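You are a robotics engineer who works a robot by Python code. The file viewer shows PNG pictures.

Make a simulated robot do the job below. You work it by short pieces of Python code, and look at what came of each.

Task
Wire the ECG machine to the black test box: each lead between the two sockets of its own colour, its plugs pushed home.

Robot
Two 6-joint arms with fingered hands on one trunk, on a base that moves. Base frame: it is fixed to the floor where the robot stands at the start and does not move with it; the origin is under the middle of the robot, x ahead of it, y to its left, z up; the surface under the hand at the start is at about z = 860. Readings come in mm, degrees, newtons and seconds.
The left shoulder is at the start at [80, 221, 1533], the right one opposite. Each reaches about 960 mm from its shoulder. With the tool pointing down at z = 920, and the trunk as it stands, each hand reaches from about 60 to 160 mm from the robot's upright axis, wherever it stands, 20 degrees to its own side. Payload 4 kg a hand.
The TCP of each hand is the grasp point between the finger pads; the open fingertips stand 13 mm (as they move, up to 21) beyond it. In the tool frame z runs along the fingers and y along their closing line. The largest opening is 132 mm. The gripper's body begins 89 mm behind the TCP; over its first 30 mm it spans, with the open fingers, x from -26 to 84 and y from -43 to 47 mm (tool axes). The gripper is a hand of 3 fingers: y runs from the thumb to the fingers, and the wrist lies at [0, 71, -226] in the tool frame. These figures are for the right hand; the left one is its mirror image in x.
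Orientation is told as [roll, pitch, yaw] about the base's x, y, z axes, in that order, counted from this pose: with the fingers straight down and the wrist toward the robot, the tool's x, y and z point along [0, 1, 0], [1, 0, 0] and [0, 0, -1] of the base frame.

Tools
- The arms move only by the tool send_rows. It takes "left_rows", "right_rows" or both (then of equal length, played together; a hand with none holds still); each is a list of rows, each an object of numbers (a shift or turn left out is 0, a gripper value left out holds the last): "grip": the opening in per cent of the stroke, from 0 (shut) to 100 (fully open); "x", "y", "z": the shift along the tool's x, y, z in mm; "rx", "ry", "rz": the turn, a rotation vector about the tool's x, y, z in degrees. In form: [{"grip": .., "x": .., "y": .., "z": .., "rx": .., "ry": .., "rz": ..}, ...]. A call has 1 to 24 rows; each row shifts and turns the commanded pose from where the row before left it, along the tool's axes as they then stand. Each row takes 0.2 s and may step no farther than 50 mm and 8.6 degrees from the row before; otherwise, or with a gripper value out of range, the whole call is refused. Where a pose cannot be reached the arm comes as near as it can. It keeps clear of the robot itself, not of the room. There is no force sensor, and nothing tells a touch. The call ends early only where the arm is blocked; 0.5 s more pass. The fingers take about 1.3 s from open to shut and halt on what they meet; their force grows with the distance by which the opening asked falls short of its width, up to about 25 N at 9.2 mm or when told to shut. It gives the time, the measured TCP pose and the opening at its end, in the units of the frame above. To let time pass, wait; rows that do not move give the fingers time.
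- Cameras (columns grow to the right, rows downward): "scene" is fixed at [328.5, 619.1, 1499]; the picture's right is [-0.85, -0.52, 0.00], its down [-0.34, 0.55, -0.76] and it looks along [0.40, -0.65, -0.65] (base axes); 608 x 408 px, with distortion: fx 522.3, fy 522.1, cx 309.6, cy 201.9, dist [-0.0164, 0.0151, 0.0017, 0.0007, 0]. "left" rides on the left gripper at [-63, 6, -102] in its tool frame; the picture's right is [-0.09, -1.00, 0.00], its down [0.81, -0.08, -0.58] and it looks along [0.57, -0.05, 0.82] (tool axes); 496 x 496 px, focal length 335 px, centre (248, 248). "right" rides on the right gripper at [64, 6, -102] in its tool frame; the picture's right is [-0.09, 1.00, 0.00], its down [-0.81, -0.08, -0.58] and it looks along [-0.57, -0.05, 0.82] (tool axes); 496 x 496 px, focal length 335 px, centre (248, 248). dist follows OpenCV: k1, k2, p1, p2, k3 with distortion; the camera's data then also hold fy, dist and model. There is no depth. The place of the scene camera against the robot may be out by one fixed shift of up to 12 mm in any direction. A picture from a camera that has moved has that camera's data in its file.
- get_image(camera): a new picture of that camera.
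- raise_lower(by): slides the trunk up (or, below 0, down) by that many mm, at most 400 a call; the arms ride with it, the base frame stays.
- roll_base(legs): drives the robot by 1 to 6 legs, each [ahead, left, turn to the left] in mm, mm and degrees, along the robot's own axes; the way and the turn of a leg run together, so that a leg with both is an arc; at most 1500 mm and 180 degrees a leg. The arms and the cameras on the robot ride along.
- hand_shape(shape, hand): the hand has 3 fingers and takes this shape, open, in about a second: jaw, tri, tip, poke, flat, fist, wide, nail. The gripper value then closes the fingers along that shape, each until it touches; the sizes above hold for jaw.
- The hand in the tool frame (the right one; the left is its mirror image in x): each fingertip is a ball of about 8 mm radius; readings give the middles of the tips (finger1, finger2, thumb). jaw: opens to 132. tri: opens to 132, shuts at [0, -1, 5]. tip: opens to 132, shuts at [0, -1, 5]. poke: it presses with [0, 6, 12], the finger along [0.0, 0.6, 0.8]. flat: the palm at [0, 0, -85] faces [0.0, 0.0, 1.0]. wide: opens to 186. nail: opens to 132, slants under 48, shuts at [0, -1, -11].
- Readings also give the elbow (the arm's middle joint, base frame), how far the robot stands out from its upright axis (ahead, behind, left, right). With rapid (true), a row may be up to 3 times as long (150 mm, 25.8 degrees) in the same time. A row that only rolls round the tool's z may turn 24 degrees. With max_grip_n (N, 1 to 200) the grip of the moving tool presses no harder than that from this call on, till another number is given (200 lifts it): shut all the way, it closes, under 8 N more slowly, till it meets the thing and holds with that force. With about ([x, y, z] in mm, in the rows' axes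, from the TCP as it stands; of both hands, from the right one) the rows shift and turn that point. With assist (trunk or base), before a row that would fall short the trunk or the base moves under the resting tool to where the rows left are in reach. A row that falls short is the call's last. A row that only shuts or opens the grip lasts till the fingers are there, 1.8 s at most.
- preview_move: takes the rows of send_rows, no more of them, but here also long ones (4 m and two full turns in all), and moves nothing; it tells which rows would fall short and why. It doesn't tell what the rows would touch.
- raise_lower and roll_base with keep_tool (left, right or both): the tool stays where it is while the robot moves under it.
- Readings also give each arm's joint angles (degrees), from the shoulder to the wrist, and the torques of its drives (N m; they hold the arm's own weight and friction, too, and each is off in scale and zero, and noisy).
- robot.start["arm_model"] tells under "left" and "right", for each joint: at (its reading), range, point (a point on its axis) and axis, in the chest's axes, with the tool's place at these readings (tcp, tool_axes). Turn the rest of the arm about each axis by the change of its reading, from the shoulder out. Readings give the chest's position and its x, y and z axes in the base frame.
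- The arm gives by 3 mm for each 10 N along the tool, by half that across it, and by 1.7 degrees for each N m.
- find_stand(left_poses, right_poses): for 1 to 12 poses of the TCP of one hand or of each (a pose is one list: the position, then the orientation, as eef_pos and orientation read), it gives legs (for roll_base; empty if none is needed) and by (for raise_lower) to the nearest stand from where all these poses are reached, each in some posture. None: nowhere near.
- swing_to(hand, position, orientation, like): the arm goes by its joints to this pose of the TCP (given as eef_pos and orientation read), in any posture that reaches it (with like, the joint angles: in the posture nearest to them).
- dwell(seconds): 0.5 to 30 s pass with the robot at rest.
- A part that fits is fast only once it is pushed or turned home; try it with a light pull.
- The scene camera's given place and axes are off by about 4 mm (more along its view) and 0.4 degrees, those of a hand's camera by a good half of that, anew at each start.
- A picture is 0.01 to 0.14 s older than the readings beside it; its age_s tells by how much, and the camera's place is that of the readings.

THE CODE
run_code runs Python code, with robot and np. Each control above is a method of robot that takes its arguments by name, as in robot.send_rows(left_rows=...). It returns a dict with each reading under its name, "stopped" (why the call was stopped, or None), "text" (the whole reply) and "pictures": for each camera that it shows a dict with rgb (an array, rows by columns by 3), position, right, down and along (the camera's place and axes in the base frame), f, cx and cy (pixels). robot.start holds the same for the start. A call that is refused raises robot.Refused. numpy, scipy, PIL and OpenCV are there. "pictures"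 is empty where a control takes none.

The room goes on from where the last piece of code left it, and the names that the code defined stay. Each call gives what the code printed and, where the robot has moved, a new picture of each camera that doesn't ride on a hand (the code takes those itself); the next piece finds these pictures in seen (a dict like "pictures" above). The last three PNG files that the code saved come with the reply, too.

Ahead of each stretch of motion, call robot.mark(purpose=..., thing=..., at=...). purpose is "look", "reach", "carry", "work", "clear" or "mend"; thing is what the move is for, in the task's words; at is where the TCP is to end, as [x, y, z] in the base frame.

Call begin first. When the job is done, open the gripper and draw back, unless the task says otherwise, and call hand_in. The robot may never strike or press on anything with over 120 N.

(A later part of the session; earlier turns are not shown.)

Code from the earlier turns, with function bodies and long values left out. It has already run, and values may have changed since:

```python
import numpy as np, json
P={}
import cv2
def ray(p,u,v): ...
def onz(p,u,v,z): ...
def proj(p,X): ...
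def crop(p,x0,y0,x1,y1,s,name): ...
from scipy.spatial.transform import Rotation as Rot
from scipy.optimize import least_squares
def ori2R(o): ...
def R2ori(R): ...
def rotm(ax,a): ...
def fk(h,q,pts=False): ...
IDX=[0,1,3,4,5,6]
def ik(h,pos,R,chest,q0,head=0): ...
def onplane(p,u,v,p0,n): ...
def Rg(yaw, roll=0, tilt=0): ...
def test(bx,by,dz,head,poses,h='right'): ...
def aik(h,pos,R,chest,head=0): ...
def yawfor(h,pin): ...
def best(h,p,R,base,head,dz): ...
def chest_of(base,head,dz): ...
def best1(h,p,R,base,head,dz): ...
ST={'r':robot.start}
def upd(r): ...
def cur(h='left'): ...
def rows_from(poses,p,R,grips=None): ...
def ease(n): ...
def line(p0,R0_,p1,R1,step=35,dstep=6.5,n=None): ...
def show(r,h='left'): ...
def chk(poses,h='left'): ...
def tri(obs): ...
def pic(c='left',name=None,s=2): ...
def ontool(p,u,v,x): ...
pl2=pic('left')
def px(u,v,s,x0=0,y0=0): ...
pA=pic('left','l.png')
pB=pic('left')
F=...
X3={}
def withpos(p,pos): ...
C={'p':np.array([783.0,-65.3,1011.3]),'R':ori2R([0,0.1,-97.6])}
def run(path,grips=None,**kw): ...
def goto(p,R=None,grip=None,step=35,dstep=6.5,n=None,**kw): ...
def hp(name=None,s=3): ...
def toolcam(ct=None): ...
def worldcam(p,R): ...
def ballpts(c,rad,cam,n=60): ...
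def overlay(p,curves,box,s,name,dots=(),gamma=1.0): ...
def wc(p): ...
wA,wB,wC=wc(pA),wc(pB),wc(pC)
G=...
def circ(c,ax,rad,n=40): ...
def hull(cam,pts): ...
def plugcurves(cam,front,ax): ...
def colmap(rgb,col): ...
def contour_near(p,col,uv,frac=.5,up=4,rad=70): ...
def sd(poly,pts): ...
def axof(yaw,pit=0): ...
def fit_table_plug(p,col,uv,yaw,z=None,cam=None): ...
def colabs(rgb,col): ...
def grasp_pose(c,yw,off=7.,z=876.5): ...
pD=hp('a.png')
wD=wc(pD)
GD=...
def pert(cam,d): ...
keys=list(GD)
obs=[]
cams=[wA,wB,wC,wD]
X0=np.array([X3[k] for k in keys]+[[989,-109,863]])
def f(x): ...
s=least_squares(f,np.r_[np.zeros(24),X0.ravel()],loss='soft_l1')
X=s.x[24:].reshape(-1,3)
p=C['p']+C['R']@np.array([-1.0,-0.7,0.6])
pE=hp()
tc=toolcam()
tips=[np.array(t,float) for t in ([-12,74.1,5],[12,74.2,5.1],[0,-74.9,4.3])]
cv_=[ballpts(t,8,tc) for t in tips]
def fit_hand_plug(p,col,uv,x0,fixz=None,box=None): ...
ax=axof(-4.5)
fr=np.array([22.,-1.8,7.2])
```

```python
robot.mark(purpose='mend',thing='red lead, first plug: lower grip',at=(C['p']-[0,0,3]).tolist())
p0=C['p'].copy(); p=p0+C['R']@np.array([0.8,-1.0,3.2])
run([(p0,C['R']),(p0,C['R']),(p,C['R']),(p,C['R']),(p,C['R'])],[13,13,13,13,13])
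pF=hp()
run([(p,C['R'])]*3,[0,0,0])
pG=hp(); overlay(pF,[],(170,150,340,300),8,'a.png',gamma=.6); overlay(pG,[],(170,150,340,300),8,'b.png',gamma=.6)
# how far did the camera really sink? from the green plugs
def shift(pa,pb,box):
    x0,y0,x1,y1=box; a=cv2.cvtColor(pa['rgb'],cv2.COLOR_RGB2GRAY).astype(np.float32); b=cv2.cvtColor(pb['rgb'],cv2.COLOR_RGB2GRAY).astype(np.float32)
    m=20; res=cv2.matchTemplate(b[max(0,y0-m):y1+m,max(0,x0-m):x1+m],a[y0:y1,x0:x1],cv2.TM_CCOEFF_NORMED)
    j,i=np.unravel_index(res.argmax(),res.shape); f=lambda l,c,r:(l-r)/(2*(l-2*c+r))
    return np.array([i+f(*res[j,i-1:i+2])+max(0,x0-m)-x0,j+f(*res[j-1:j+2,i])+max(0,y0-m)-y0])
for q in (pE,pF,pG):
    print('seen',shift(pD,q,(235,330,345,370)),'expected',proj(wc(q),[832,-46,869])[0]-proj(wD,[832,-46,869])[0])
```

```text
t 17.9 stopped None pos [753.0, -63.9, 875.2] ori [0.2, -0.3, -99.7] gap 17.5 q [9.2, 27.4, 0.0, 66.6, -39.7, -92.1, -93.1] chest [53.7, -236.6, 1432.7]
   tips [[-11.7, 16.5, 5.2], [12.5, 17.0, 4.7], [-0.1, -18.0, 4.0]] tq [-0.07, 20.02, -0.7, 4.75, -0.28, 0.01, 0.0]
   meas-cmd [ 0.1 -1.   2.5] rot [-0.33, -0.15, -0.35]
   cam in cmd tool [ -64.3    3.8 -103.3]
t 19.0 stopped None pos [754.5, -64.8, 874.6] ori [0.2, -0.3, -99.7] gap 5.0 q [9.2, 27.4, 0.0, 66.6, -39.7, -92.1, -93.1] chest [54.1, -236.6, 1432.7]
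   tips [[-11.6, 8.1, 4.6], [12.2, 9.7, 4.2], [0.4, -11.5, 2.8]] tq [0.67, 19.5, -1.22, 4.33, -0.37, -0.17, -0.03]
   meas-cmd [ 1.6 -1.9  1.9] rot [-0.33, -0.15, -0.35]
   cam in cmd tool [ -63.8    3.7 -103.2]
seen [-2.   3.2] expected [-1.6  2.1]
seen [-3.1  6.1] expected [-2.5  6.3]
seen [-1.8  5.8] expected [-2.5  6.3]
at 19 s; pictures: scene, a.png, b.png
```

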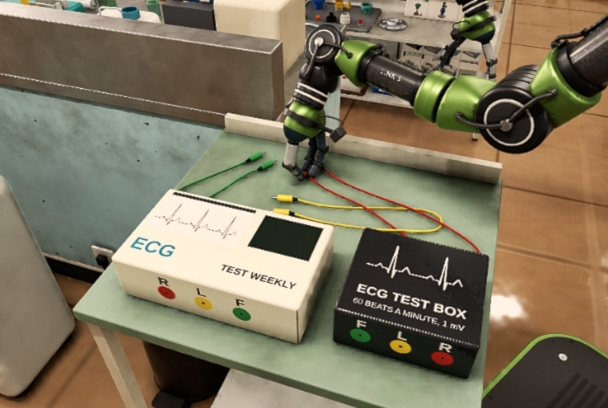

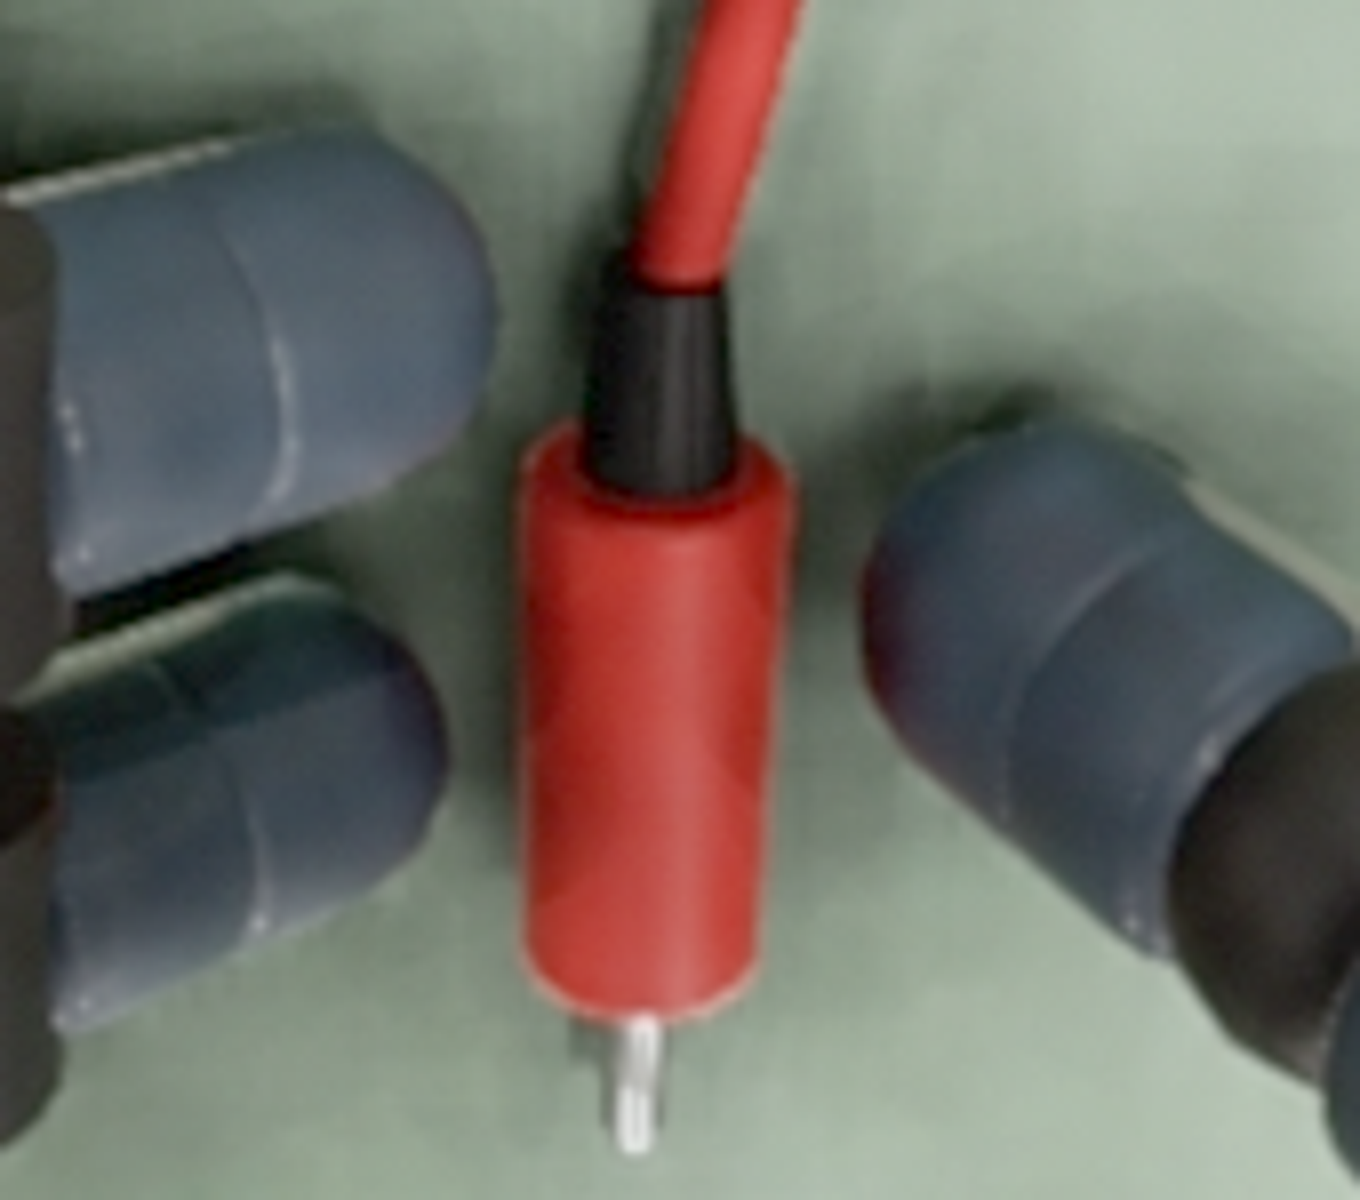

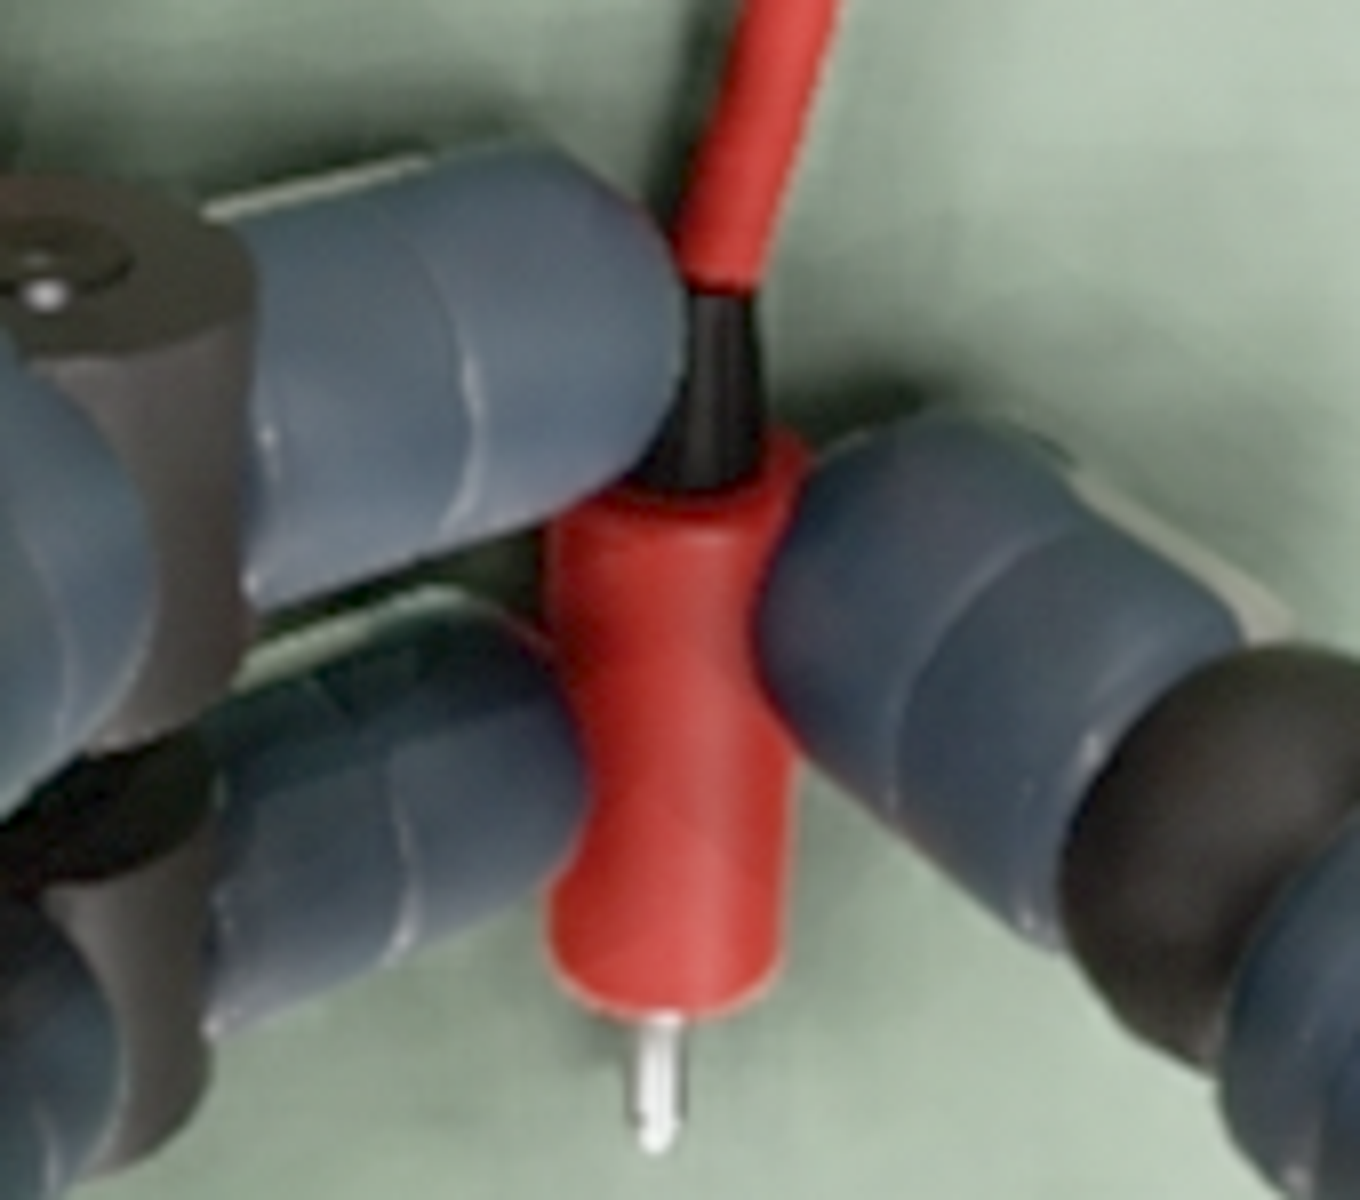

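```python
CT=np.array([-62.6,7.0,-100.5]); 
# world points (from hand camera) and scene pixels
S0=P['scene']
wp=[([688.2,259.5,943],px(735,480,6,100,185)),([679.8,210.9,943.1],px(888,366,6,100,185)),([720.4,218.4,943],px(742,322,6,100,185)),([767.3,228.8,943.5],px(572,278,6,100,185)),
 ([787.1,-68.8,868.5],px(822,340,9,200,130)),([736.5,-60.1,868.5],px(996,424,9,200,130)),([824.7,-75.1,868.5],px(702,268,9,200,130)),([838.9,-25.4,868.5],px(518,356,9,200,130)),
 ([860.8,-85.9,868.5],px(596,205,9,200,130)),([875.5,-36.5,868.5],px(412,280,9,200,130)),([770.3,27.9,868.5],px(642,607,9,200,130)),
 (np.array([646.5,384.5,1110.5])+pl2['R']@[12,23.8,-11],px(365,243,6,100,185)),(np.array([646.5,384.5,1110.5])+pl2['R']@[-12,23.8,-11],px(480,277,6,100,185)),(np.array([646.5,384.5,1110.5])+pl2['R']@[0,-25,-11],px(272,448,6,100,185))]
def f(d):
    c=pert(S0,d); return np.r_[np.ravel([(proj(c,X)[0]-uv)/1.0 for X,uv in wp]),d[:3]/9,d[3:]/.4]
s=least_squares(f,np.zeros(6),loss='soft_l1'); SC=pert(S0,s.x); print(s.x, s.fun[:-6].round(1))
def sc(p): q=dict(SC); q['rgb']=p['rgb']; return q
spx=dict(eR=px(532,263,5,60,240),eL=px(716,316,5,60,240),eF=px(908,370,5,60,240),tF=px(301,776,5,300,180),tL=px(502,832,5,300,180),tR=px(711,890,5,300,180))
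print('eF',tri([(pl2,*px(683,269,5)),(SC,*spx['eF'])]),'eL',tri([(pl2,*px(729,651,5)),(SC,*spx['eL'])]))
for nm,(a,b,ks) in dict(e=(px(338,280,5,60,240),px(1190,517,5,60,240),('eR','eL','eF')),t=(px(168,803,5,300,180),px(835,992,5,300,180),('tF','tL','tR'))).items():
    a=onz(SC,*a,862.5); b=onz(SC,*b,862.5); d=(a-b)/np.linalg.norm(a-b); n=np.array([-d[1],d[0],0]); print(a,b,np.degrees(np.arctan2(d[1],d[0])))
    for k in ks: print(k,onplane(SC,*spx[k],a,n))
for z in (897,900,903):
    Xs={k:onz(SC,*spx[k],z) for k in spx}
    for a,b in (('eR','eF'),('tF','tR')):
        d=Xs[a]-Xs[b]; print(z,a,Xs[a],np.linalg.norm(d),np.degrees(np.arctan2(d[1],d[0])))
```

```text
[-13.2   3.7   6.3   0.6   0.1   0.1] [ 0.3  0.8 -0.2  1.1 -0.4  1.4 -0.4  1.3  0.1 -0.9 -0.   0.2 -0.3 -0.3
  0.2  0.5  0.1 -1.3  0.6  0.4 -0.6 -1.   0.7 -0.6  0.9 -0.6 -1.1 -0.3]
eF (array([634.4, 291.6, 903.8]), [0.1, 0.1]) eL (array([693.8, 304.2, 902.1]), [0.3, 0.3])
[828.8 334.3 862.5] [556.5 267.8 862.5] 13.716978980689547
eR [755.  316.3 899.3]
eL [696.8 302.1 897.8]
eF [638.2 287.8 896.9]
[515.4 237.3 862.5] [332.5 195.2 862.5] 12.949357211642104
tF [478.9 228.9 893. ]
tL [424.3 216.3 892.9]
tR [369.6 203.7 892.8]
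897 eR [756.7 315.1 897. ] 121.72088021671829 12.946446295906963
897 tF [477.8 231.4 897. ] 111.41540946967076 12.894616282084936
900 eR [754.5 316.7 900. ] 121.120622051186 12.94644629590698
900 tF [477.  233.4 900. ] 110.86597202573172 12.894616282084923
903 eR [752.4 318.2 903. ] 120.52036388565392 12.946446295906973
903 tF [476.2 235.3 903. ] 110.3165345817927 12.89461628208494
at 19 s; pictures: none, as the robot has not moved
```

```python
TH=12.95; U=axof(TH); W=axof(TH+90)
SOCK=dict(eR=np.array([753.5,317.3,901]),eL=np.array([695,303.8,901]),eF=np.array([636.5,290.4,901]),tF=np.array([477.8,231.4,897]),tL=np.array([423.6,219,897]),tR=np.array([369.3,206.5,897]))
from scipy.interpolate import CubicSpline, PchipInterpolator
def jq(p,R):
    r=ST['r']; c=np.array([54.8,-236,1428.5]); s=[t for t in aik('left',p,R,c,-18.1) if t[0][5]<0]
    return s[0] if s else (np.full(7,np.nan),-99)
def plan(way,vmax=32,wmax=8.0,zmax=13):
    """way: list of (pos,yaw,roll); smooth path through them, resampled to row limits"""
    A=np.array([np.r_[w[0],w[1],w[2]] for w in way],float)
    d=np.diff(A,axis=0); L=np.maximum(np.linalg.norm(d[:,:3],axis=1)/vmax,np.hypot(d[:,3],d[:,4])/wmax)+1e-6
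    t=np.r_[0,np.cumsum(L)]; sp=PchipInterpolator(t,A); tt=np.linspace(0,t[-1],600); B=sp(tt)
    d=np.diff(B,axis=0); L=np.maximum(np.linalg.norm(d[:,:3],axis=1)/vmax,np.hypot(d[:,3],d[:,4])/wmax); s=np.r_[0,np.cumsum(L)]
    S_=s[-1]; n=int(np.ceil(S_+1.6)); wts=np.ones(n); 
    if n>=5: wts[[0,-1]]=.4; wts[[1,-2]]=.8
    ss=np.cumsum(wts)/wts.sum()*S_
    out=[]
    for x in ss:
        b=sp(np.interp(x,s,tt)); out.append((b[:3],Rg(b[3],b[4])))
    return out
def chk(path,every=1):
    for i,(p,R) in enumerate(path):
        if i%every==0 or i==len(path)-1:
            q,m=jq(p,R); print(i,p,q[IDX].round(0),round(m))
p0=C['p'].copy(); hov=SOCK['eR']+W*75+[0,0,45]
way=[(p0,-99.3,0),(p0+[0,0,35],-99.3,0),(p0+[-12,25,125],-70,-8),([725,30,1060],-10,-35),([715,130,1075],50,-28),([720,260,1065],115,-5),([735,365,1020],170,0),(hov,190,0)]
path=plan(way); print(len(path)); chk(path,2)
```

```text
42
0 [752.9 -62.9 885.2] [  9.  28.  67. -40. -94. -94.] 21
2 [750.7 -59.  940.9] [  10.   29.   75.  -40. -103.  -96.] 12
4 [744.4 -46.3 980.5] [  13.   31.   79.  -38. -115.  -90.] 0
6 [ 739.1  -32.6 1006.3] [  17.   32.   83.  -33. -124.  -80.] -9
8 [ 735.   -18.7 1025.7] [  21.   31.   89.  -24. -130.  -68.] -15
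10 [ 731.3   -4.1 1040.9] [  25.   28.   96.  -14. -133.  -54.] -18
12 [ 727.9   12.6 1052.7] [  28.   24.  103.   -6. -133.  -38.] -18
14 [ 724.6   32.5 1060.8] [  29.   23.  107.   -2. -134.  -21.] -19
16 [ 721.2   55.8 1066.6] [  30.   23.  107.   -1. -136.   -5.] -21
18 [ 717.9   81.7 1071.3] [  31.   25.  105.    2. -138.   12.] -23
20 [ 715.6  109.  1074.2] [  33.   28.  102.    6. -139.   28.] -24
22 [ 715.   136.9 1075. ] [  35.   31.   97.   11. -138.   44.] -23
24 [ 715.5  165.6 1074. ] [  39.   35.   89.   19. -135.   60.] -20
26 [ 716.5  194.7 1072.1] [  44.   39.   82.   27. -131.   74.] -16
28 [ 717.9  224.3 1069.3] [  48.   42.   75.   35. -125.   85.] -10
30 [ 719.7  254.5 1065.7] [  53.   44.   70.   39. -117.   95.] -2
32 [ 722.7  285.5 1060.3] [  56.   45.   67.   39. -108.  104.] 7
34 [ 727.8  317.1 1050.3] [ 58.  46.  64.  38. -98. 113.] 17
36 [ 732.8  346.7 1034.9] [ 60.  46.  61.  35. -87. 122.] 28
38 [ 735.5  371.2 1010.3] [ 60.  45.  58.  30. -76. 132.] 38
40 [736.6 387.4 958.1] [ 60.  45.  50.  25. -62. 140.] 30
41 [736.7 390.4 946. ] [ 60.  45.  47.  24. -59. 142.] 27
at 19 s; pictures: none, as the robot has not moved
```

```python
CH=np.array([54.8,-236,1428.5]); HD=-18.1
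def wfk(q):
    p,R=fk('left',q); Rc=rotm([0,0,1],HD); return CH+Rc@p,Rc@R
def ikq(p,R):
    q,m=jq(np.array(p,float),R)
    def f(x):
        qq=np.zeros(7); qq[IDX]=x; a,B=wfk(qq); return np.r_[a-p,300*Rot.from_matrix(B@R.T).as_rotvec()]
    s=least_squares(f,q[IDX]); q=np.zeros(7); q[IDX]=s.x; return q
def ikp(p,wr):
    def f(x): return wfk(np.array([x[0],x[1],0,x[2],*wr]))[0]-p
    x=least_squares(f,[30,25,80]).x; return np.array([x[0],x[1],0,x[2],*wr])
def jplan(Q,vmax=34,wmax=13.):
    Q=np.array(Q); PR=[wfk(q) for q in Q]
    L=[max(np.linalg.norm(b[0]-a[0])/vmax,np.abs(qb-qa).max()/wmax) for a,b,qa,qb in zip(PR,PR[1:],Q,Q[1:])]
    t=np.r_[0,np.cumsum(L)]; sp=PchipInterpolator(t,Q); tt=np.linspace(0,t[-1],200); PR=[wfk(q) for q in sp(tt)]
    L=[max(np.linalg.norm(b[0]-a[0])/vmax,np.degrees(Rot.from_matrix(a[1].T@b[1]).magnitude())/wmax) for a,b in zip(PR,PR[1:])]
    s=np.r_[0,np.cumsum(L)]; n=int(np.ceil(s[-1]+1.6)); w=np.ones(n)
    if n>=5: w[[0,-1]]=.4; w[[1,-2]]=.8
    ss=np.cumsum(w)/w.sum()*s[-1]; qs=[sp(np.interp(x,s,tt)) for x in ss]
    return [wfk(q) for q in qs],qs
def chk2(path,qs,every=1):
    for i,((p,R),q) in enumerate(zip(path,qs)):
        if i%every==0 or i==len(path)-1: print(i,p,q[IDX].round(0),'pin',R[:,0].round(2).tolist(),'tilt',round(np.degrees(np.arccos(-R[2,2]))))
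p0=C['p'].copy()
qa=ikq(p0+[0,0,25],C['R']); qb=ikq(p0+[-5,8,75],Rg(-95)); qy=ikq(hov+[0,-8,70],Rg(178)); qz=ikq(hov,Rg(190))
print(qa,qb,qy,qz)
m1=ikp(np.array([725,45,1040]),[-22,-92,-30]); m2=ikp(np.array([720,200,1060]),[8,-85,60])
path,qs=jplan([qa,qb,m1,m2,qy,qz],vmax=42,wmax=15.5); print(len(path)); chk2(path,qs)
```

```text
[  9.5  27.8   0.   69.5 -40.2 -95.3 -95.4] [  10.2   28.5    0.    76.8  -41.4 -103.7  -98. ] [ 60.7  46.8   0.   56.3  27.8 -74.3 134.7] [ 60.3  45.4   0.   47.2  23.2 -59.5 141.9]
24
0 [748.9 -60.3 913.7] [ 10.  28.  71. -41. -99. -97.] pin [0.99, -0.14, -0.02] tilt 1
1 [747.  -55.2 945.9] [  10.   29.   76.  -41. -104.  -98.] pin [1.0, -0.09, -0.01] tilt 0
2 [759.1 -42.9 972.8] [  12.   25.   87.  -40. -102.  -92.] pin [0.98, 0.01, 0.19] tilt 11
3 [756.6 -27.8 982.4] [  14.   19.   96.  -36. -100.  -80.] pin [0.91, 0.18, 0.38] tilt 24
4 [748.3 -11.8 993.7] [ 17.  13. 104. -33. -98. -68.] pin [0.78, 0.37, 0.51] tilt 35
5 [ 737.4    5.4 1008.7] [ 19.   8. 111. -29. -96. -55.] pin [0.6, 0.55, 0.58] tilt 46
6 [ 727.2   24.4 1025.6] [ 22.   4. 116. -26. -94. -42.] pin [0.4, 0.71, 0.58] tilt 55
7 [ 725.4   46.4 1040.7] [ 24.   2. 118. -22. -92. -29.] pin [0.18, 0.84, 0.51] tilt 63
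8 [ 731.    70.2 1052.3] [ 26.   2. 118. -18. -91. -16.] pin [-0.04, 0.92, 0.38] tilt 68
9 [ 734.    93.6 1061.1] [ 28.   2. 118. -13. -90.  -3.] pin [-0.25, 0.94, 0.22] tilt 72
10 [ 734.7  116.5 1066.5] [ 30.   3. 117.  -8. -89.  11.] pin [-0.43, 0.9, 0.02] tilt 73
11 [ 733.3  138.9 1068.4] [ 32.   5. 116.  -4. -88.  24.] pin [-0.58, 0.8, -0.17] tilt 72
12 [ 730.   160.9 1067.2] [ 34.   6. 115.   1. -87.  37.] pin [-0.69, 0.63, -0.35] tilt 70
13 [ 725.1  182.5 1063.7] [ 37.   8. 114.   5. -86.  50.] pin [-0.76, 0.42, -0.49] tilt 66
14 [ 719.   204.5 1059. ] [ 39.  10. 112.   9. -85.  62.] pin [-0.78, 0.17, -0.6] tilt 60
15 [ 721.7  234.  1051.3] [ 43.  14. 108.  12. -84.  75.] pin [-0.76, -0.09, -0.64] tilt 53
16 [ 729.6  268.5 1043.9] [ 46.  19. 101.  16. -83.  86.] pin [-0.7, -0.35, -0.62] tilt 45
17 [ 737.1  304.1 1039.7] [ 50.  26.  92.  19. -82.  98.] pin [-0.6, -0.59, -0.54] tilt 35
18 [ 741.8  337.9 1039.4] [ 54.  33.  82.  22. -80. 109.] pin [-0.46, -0.78, -0.42] tilt 25
19 [ 742.6  366.8 1040.4] [ 57.  40.  72.  25. -79. 120.] pin [-0.3, -0.92, -0.26] tilt 15
20 [ 739.4  384.5 1033. ] [ 60.  46.  61.  27. -76. 130.] pin [-0.11, -0.99, -0.08] tilt 5
21 [735.7 379.5 994.8] [ 61.  47.  53.  27. -71. 138.] pin [0.03, -1.0, 0.04] tilt 2
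22 [737.3 386.8 962.3] [ 61.  46.  49.  25. -63. 141.] pin [0.14, -0.99, 0.02] tilt 1
23 [736.7 390.4 946. ] [ 60.  45.  47.  23. -60. 142.] pin [0.17, -0.98, -0.0] tilt 0
at 19 s; pictures: none, as the robot has not moved
```

```python
def need_roll(p,yaw,lim=-108):
    for ro in np.arange(0,-95,-1.):
        q,m=jq(np.array(p,float),Rg(yaw,ro))
        if q[5]>lim: return ro
    return None
for p,y in [([745,-50,950],-90),([735,-25,990],-60),([725,15,1015],-25),([715,70,1030],15),([715,140,1035],55),([718,215,1035],95),([724,290,1030],130),([730,350,1015],160),([735,380,985],180)]:
    ro=need_roll(p,y); print(p,y,ro,jq(np.array(p,float),Rg(y,ro))[0][IDX].round(0))
```

```text
[745, -50, 950] -90 0.0 [  11.   29.   76.  -42. -106.  -95.]
[735, -25, 990] -60 -54.0 [  35.   19.   92.   14. -108.  -72.]
[725, 15, 1015] -25 -56.0 [  36.    9.  110.   11. -107.  -38.]
[715, 70, 1030] 15 -56.0 [  30.    6.  117.   -1. -107.    3.]
[715, 140, 1035] 55 -58.0 [  26.   13.  107.  -13. -108.   41.]
[718, 215, 1035] 95 -60.0 [  29.   29.   82.  -21. -108.   77.]
[724, 290, 1030] 130 0.0 [  57.   44.   64.   41. -103.  102.]
[730, 350, 1015] 160 0.0 [ 60.  45.  60.  35. -84. 121.]
[735, 380, 985] 180 0.0 [ 60.  45.  54.  28. -70. 135.]
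at 19 s; pictures: none, as the robot has not moved
```

```python
p0=C['p'].copy(); hov=SOCK['eR']+W*75+[0,0,40]
way=[(p0,-99.3,0),(p0+[0,0,28],-99.3,0),([746,-48,950],-92,-14),([736,-20,990],-62,-42),([722,45,1018],0,-54),([716,150,1025],65,-52),([722,260,1022],120,-30),([731,350,1005],165,-6),(hov,190,0)]
path=plan(way,vmax=42,wmax=16); print(len(path)); chk(path,1)
rows=rows_from(path,C['p'],C['R'])
print(robot.preview_move(left_rows=rows[:24])['text'])
```

```text
24
0 [752.9 -62.9 888.8] [  9.  28.  68. -40. -94. -94.] 21
1 [751.3 -59.6 920.5] [ 11.  28.  74. -38. -99. -98.] 16
2 [745.3 -46.2 953.6] [  18.   29.   79.  -26. -106.  -98.] 9
3 [741.4 -36.4 971.5] [  24.   28.   83.  -13. -111.  -92.] 4
4 [738.1 -26.9 983.8] [  29.   25.   88.   -3. -113.  -82.] 2
5 [734.3 -14.  994.4] [  32.   21.   94.    4. -114.  -69.] 1
6 [ 730.4    0.2 1003.2] [  34.   16.  101.    8. -113.  -54.] 2
7 [ 726.8   15.2 1010.2] [  35.   12.  108.    8. -111.  -39.] 4
8 [ 723.7   31.8 1015.5] [  33.    8.  112.    6. -108.  -24.] 7
9 [ 721.4   50.6 1018.7] [  31.    7.  114.    2. -108.   -8.] 7
10 [ 719.4   72.7 1021.2] [  29.    8.  114.   -2. -108.    8.] 7
11 [ 717.7   97.3 1023.2] [  27.   10.  111.   -6. -110.   23.] 5
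12 [ 716.5  123.7 1024.5] [  27.   14.  107.   -9. -111.   38.] 4
13 [ 716.   150.9 1025. ] [  28.   18.  101.  -10. -112.   51.] 3
14 [ 716.7  179.3 1024.7] [  30.   25.   92.   -9. -113.   65.] 2
15 [ 718.3  207.8 1024.1] [  34.   31.   83.   -3. -114.   77.] 1
16 [ 720.2  236.  1023.1] [  39.   37.   74.    5. -112.   89.] 3
17 [ 722.3  263.8 1021.8] [  44.   42.   66.   12. -107.   99.] 8
18 [ 724.6  291.3 1019.2] [  49.   46.   60.   18. -101.  108.] 14
19 [ 727.4  318.3 1014.6] [ 54.  47.  57.  24. -93. 116.] 22
20 [ 730.4  344.8 1007. ] [ 57.  47.  56.  28. -84. 124.] 31
21 [733.5 369.4 984.3] [ 59.  46.  53.  27. -72. 133.] 33
22 [735.7 383.9 955.7] [ 60.  45.  49.  25. -63. 139.] 29
23 [736.7 390.4 941. ] [ 60.  45.  46.  24. -58. 141.] 26
every row is in reach
left fingertips at the last pose, as now bent (base frame): [[728.0, 400.0, 936.0], [730.0, 376.0, 936.0], [750.0, 392.0, 938.0]]
at 19 s; pictures: scene
```

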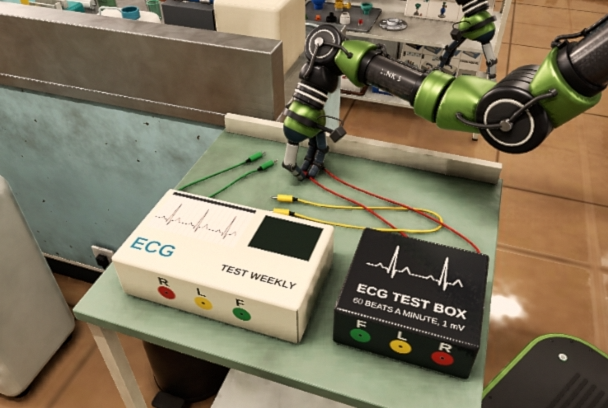

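```python
robot.mark(purpose='carry',thing='red lead, first plug to the ECG R socket',at=hov.tolist())
goto(C['p']+[0,0,30],n=4)
pH=hp(); overlay(pH,[],(170,150,340,300),8,'a.png',gamma=.6)
```

```text
t 20.4 stopped None pos [754.4, -63.2, 903.1] ori [0.2, -0.3, -99.7] gap 4.1 q [9.2, 27.3, 0.0, 71.6, -39.9, -95.9, -96.3] chest [55.8, -237.1, 1432.1]
   tips [[-12.7, 8.0, 5.6], [12.4, 10.5, 6.1], [0.1, -11.3, 2.4]] tq [0.4, 21.61, -0.16, 5.3, -0.48, -0.13, -0.2]
   meas-cmd [ 1.5 -0.3  0.4] rot [-0.33, -0.15, -0.35]
   cam in cmd tool [ -62.9    4.6 -102.4]
at 20 s; pictures: scene, a.png
```

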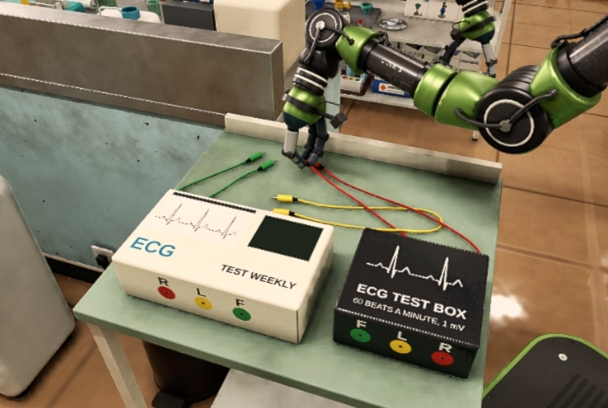

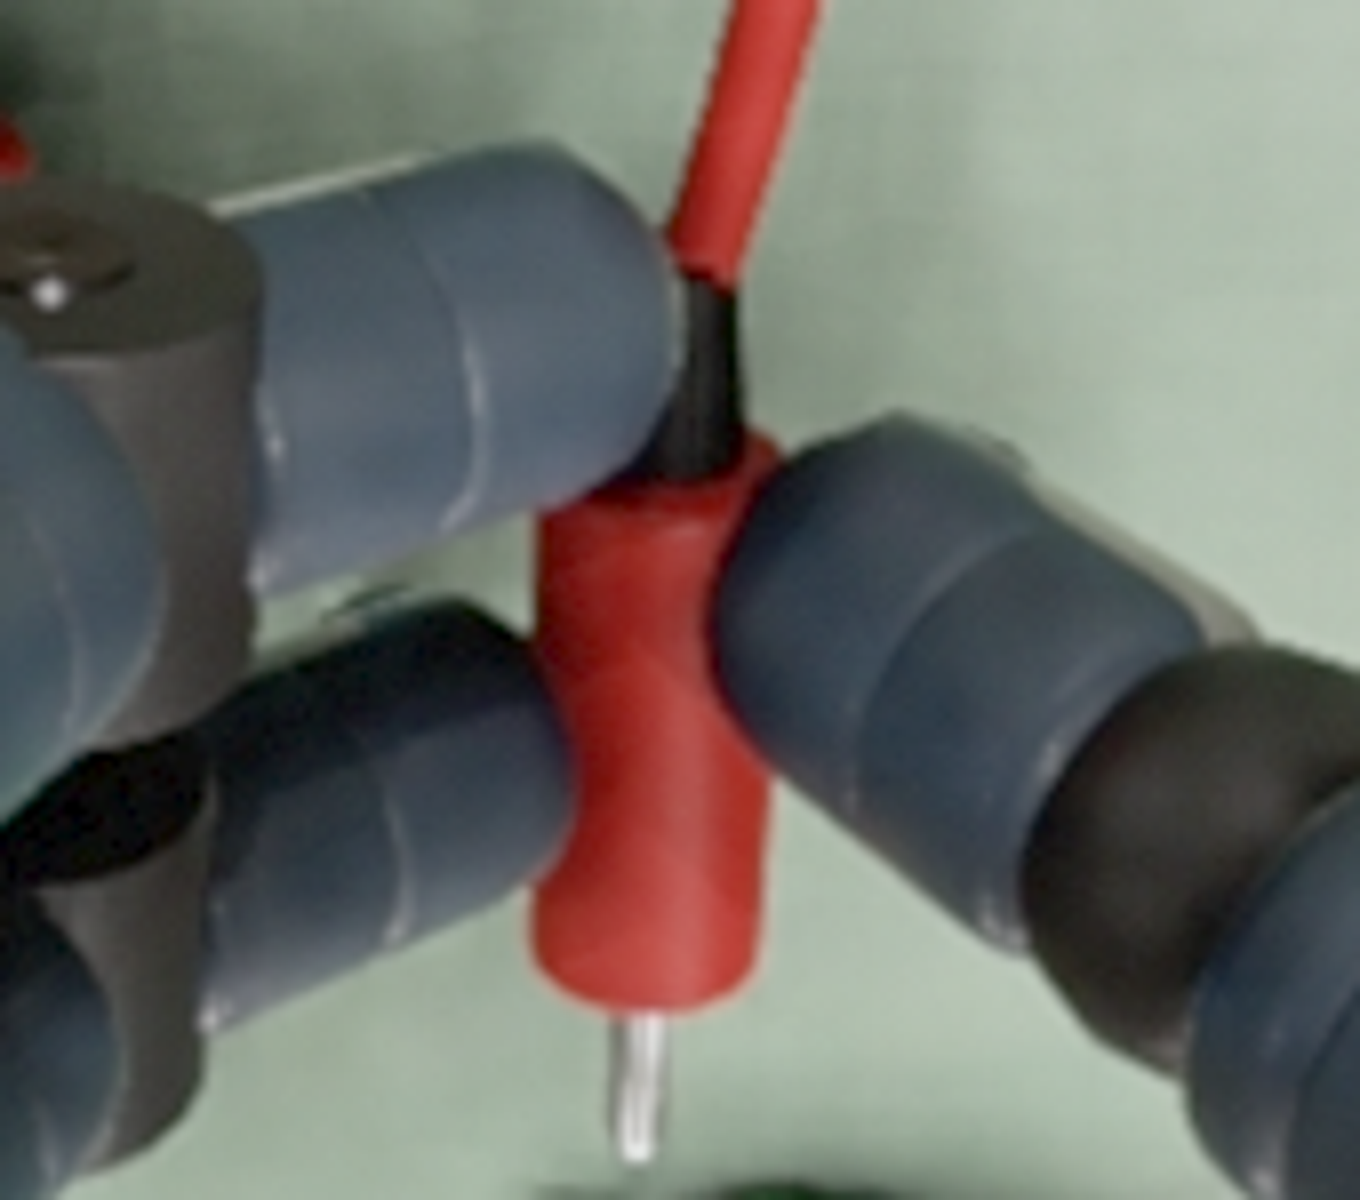

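```python
r=upd(robot.dwell(seconds=2)); show(r)
pI=hp(); overlay(pI,[],(170,150,340,300),8,'a.png',gamma=.6)
for nm,b in dict(front=(236,262,268,284),thumb=(256,210,290,245),f2=(215,225,244,260),f1=(225,165,257,205)).items(): print(nm,shift(pH,pI,b),shift(pG,pH,b))
```

```text
t 22.4 stopped None pos [754.4, -62.9, 903.1] ori [0.1, -0.3, -99.7] gap 4.1 q [9.2, 27.3, 0.0, 71.6, -39.9, -95.9, -96.3] chest [55.8, -237.1, 1432.1]
   tips [[-12.7, 8.0, 5.6], [12.4, 10.5, 6.1], [0.1, -11.3, 2.4]] tq [0.57, 21.62, -0.41, 4.74, -0.29, -0.12, -0.15]
   cam in cmd tool [ -62.8    4.3 -102.4]
front [ 0. -0.] [-1.6  0.5]
thumb [-0.1  0. ] [-5.1 -0.5]
f2 [0. 0.] [-10.5   2.6]
f1 [ 0. -0.] [2.1 4.1]
at 22 s; pictures: scene, a.png
```

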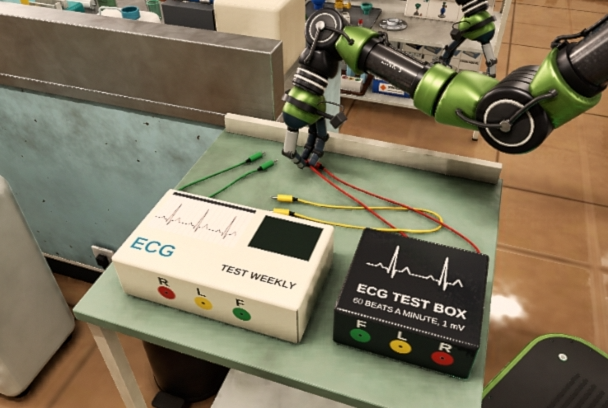

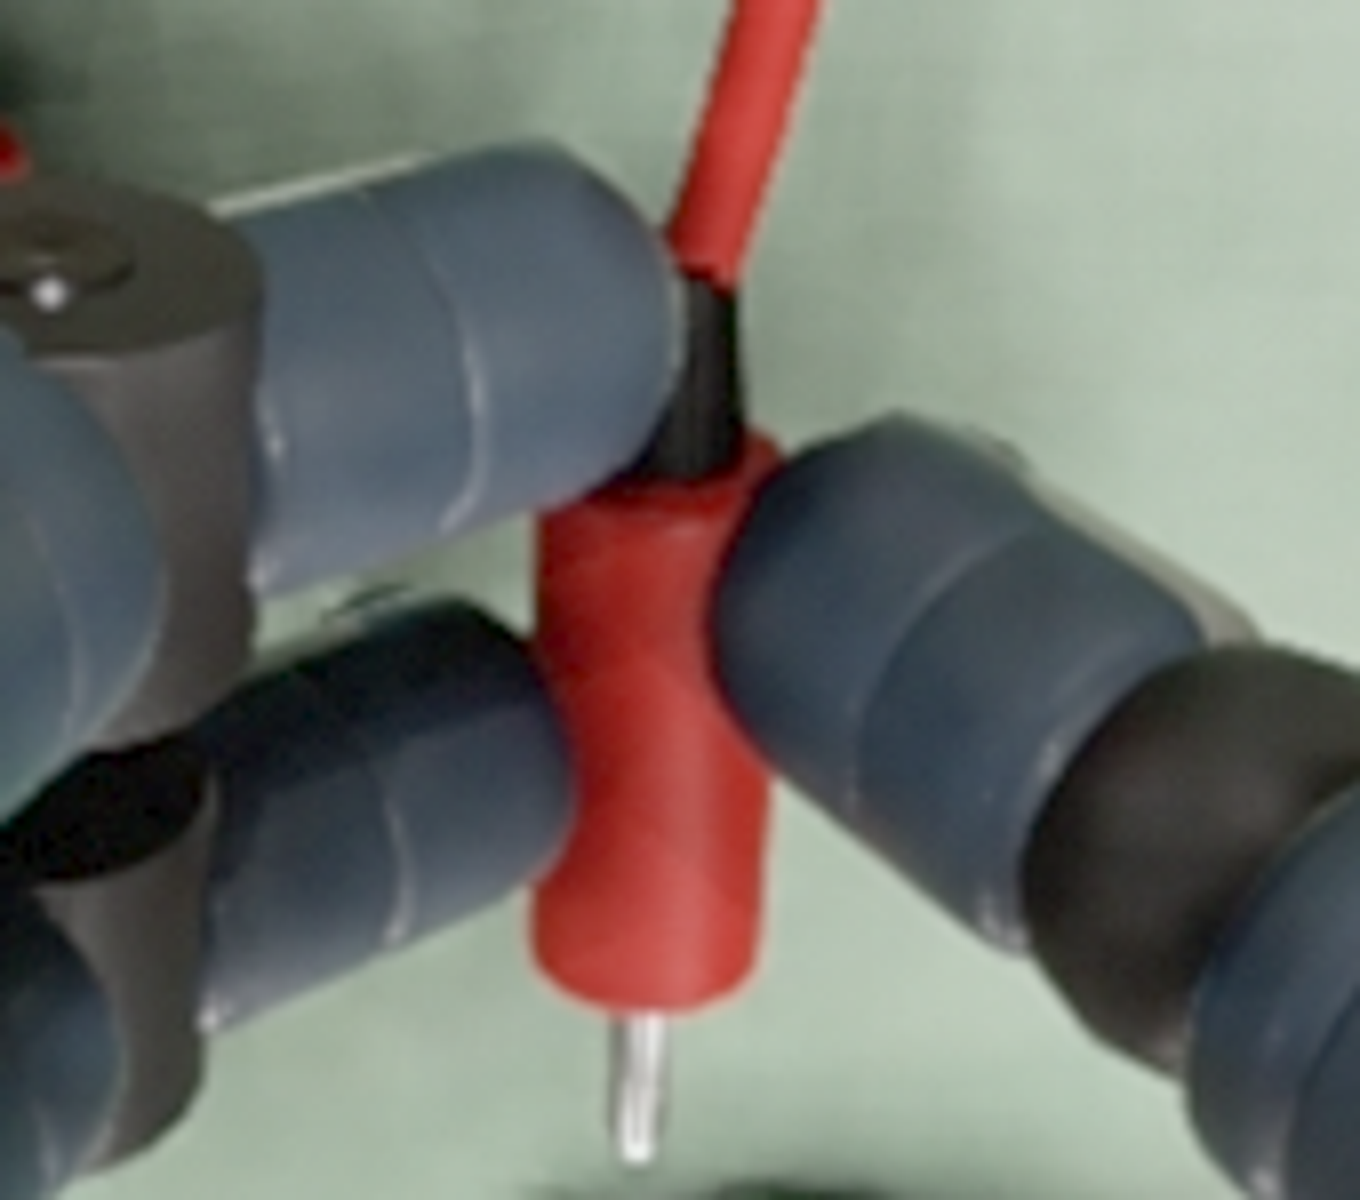

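```python
p0=C['p'].copy()
way=[(p0,-99.3,0),([746,-48,950],-93,-16),([736,-20,990],-62,-48),([722,45,1018],0,-58),([716,150,1025],65,-57),([722,260,1022],120,-34),([731,350,1005],165,-6),(hov,190,0)]
path=plan(way,vmax=42,wmax=16); print(len(path),min(jq(*x)[1] for x in path))
run(path,rapid=True)
pJ=hp('a.png'); ps=pic('scene','b.png')
```

```text
23 3.052860944746385
t 27.6 stopped None pos [738.7, 390.9, 941.8] ori [0.3, 0.1, -169.7] gap 0.0 q [60.1, 45.0, 0.0, 47.2, 23.9, -58.9, 141.6] chest [55.1, -234.0, 1432.4]
   tips [[-12.0, 0.3, 4.0], [11.7, 1.1, 4.3], [-0.3, -3.4, 1.1]] tq [0.72, 27.6, -0.1, 4.77, 0.25, 0.17, -0.18]
   meas-cmd [2.  0.5 0.8] rot [-0.28, -0.15, 0.3]
   cam in cmd tool [ -64.9    6.5 -102.1]
at 28 s; pictures: scene, a.png, b.png
```

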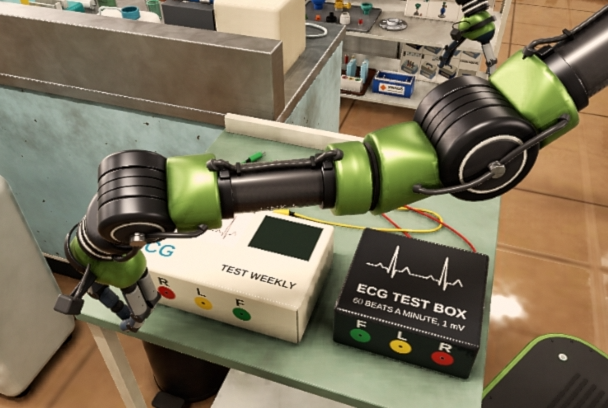

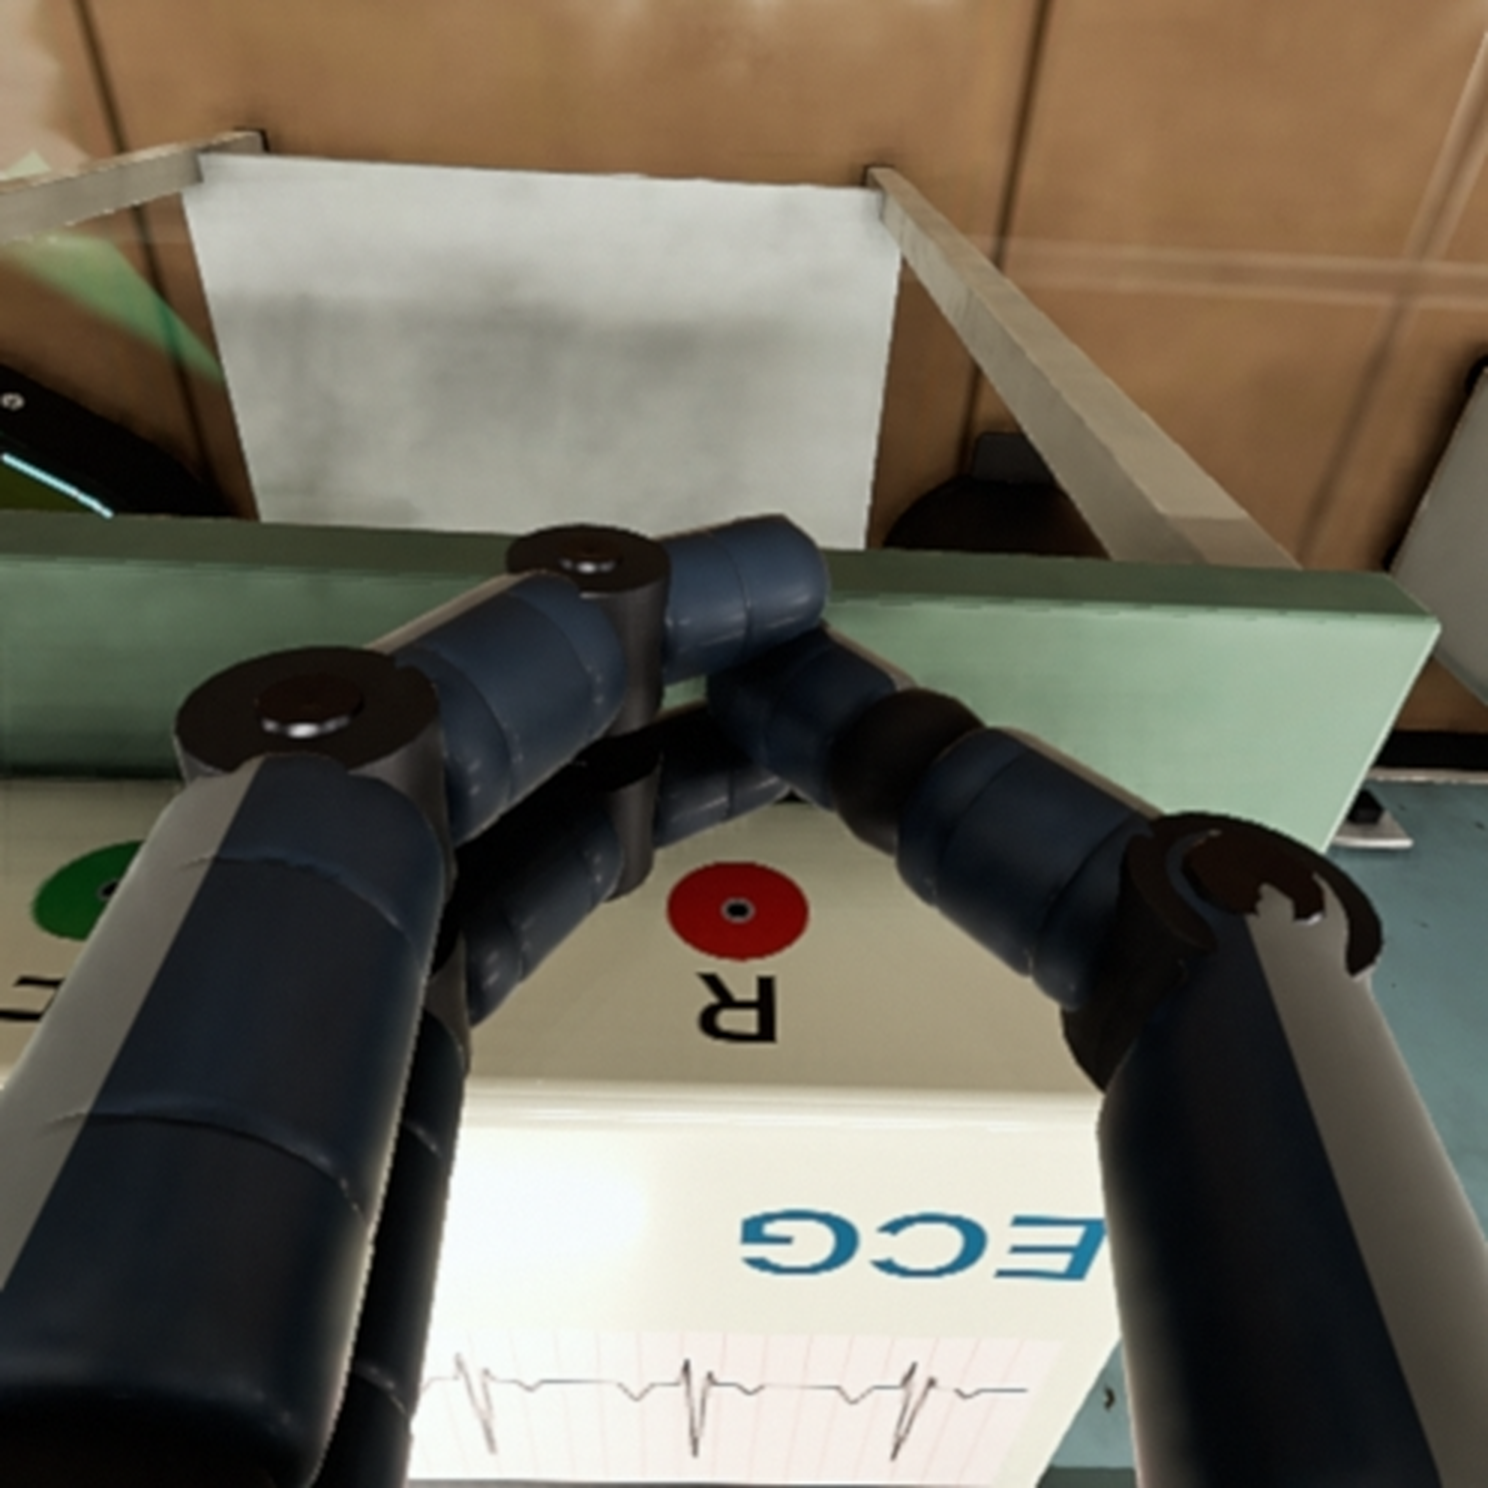

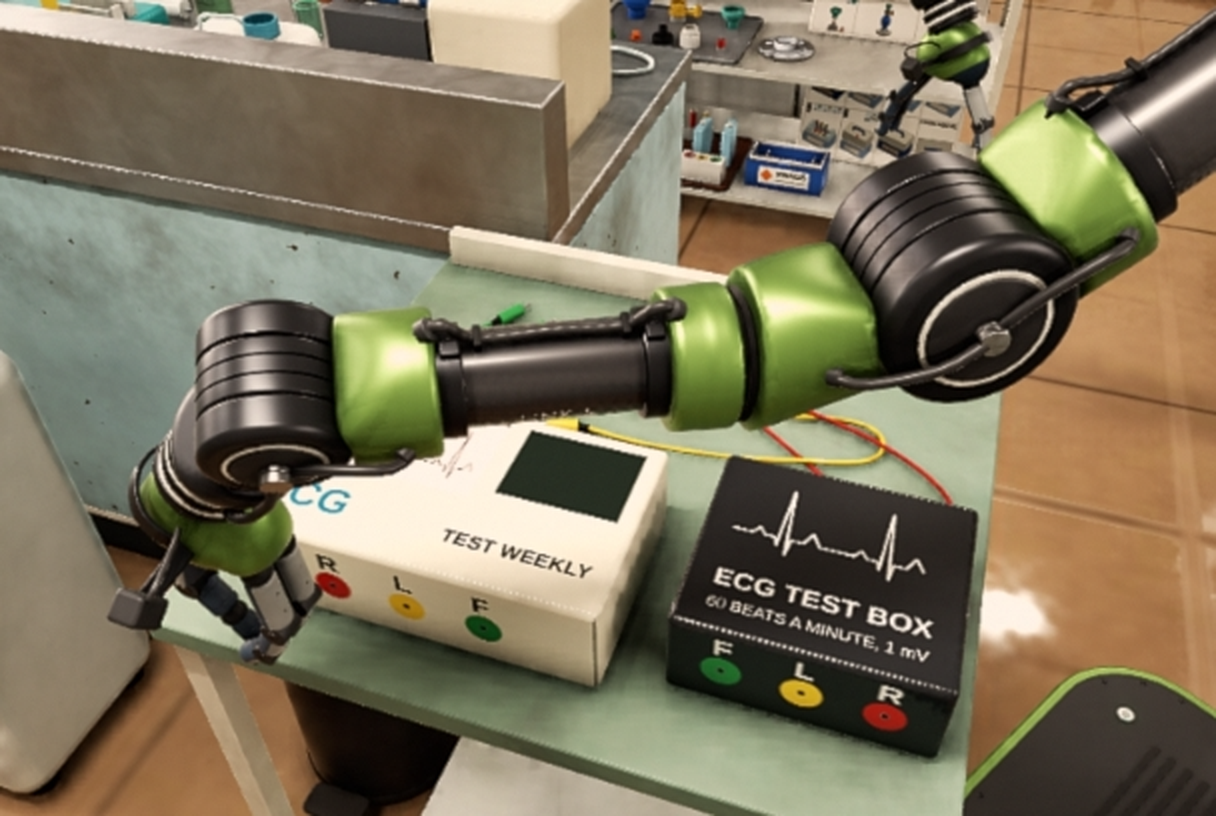

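```python
overlay(pl2,[],(130,165,400,310),6,'a.png',gamma=.5)
overlay(pJ,[],(210,275,285,335),14,'b.png',gamma=.7)
wJ=wc(pJ)
print(tri([(wJ,*px(738,910,3)),(SC,*spx['eR'])]))
overlay(pA,[],(410,200,496,290),10,'c.png',gamma=.5)
```

```text
(array([754.3, 316.8, 900.7]), [0.2, 0.2])
at 28 s; pictures: a.png, b.png, c.png
```

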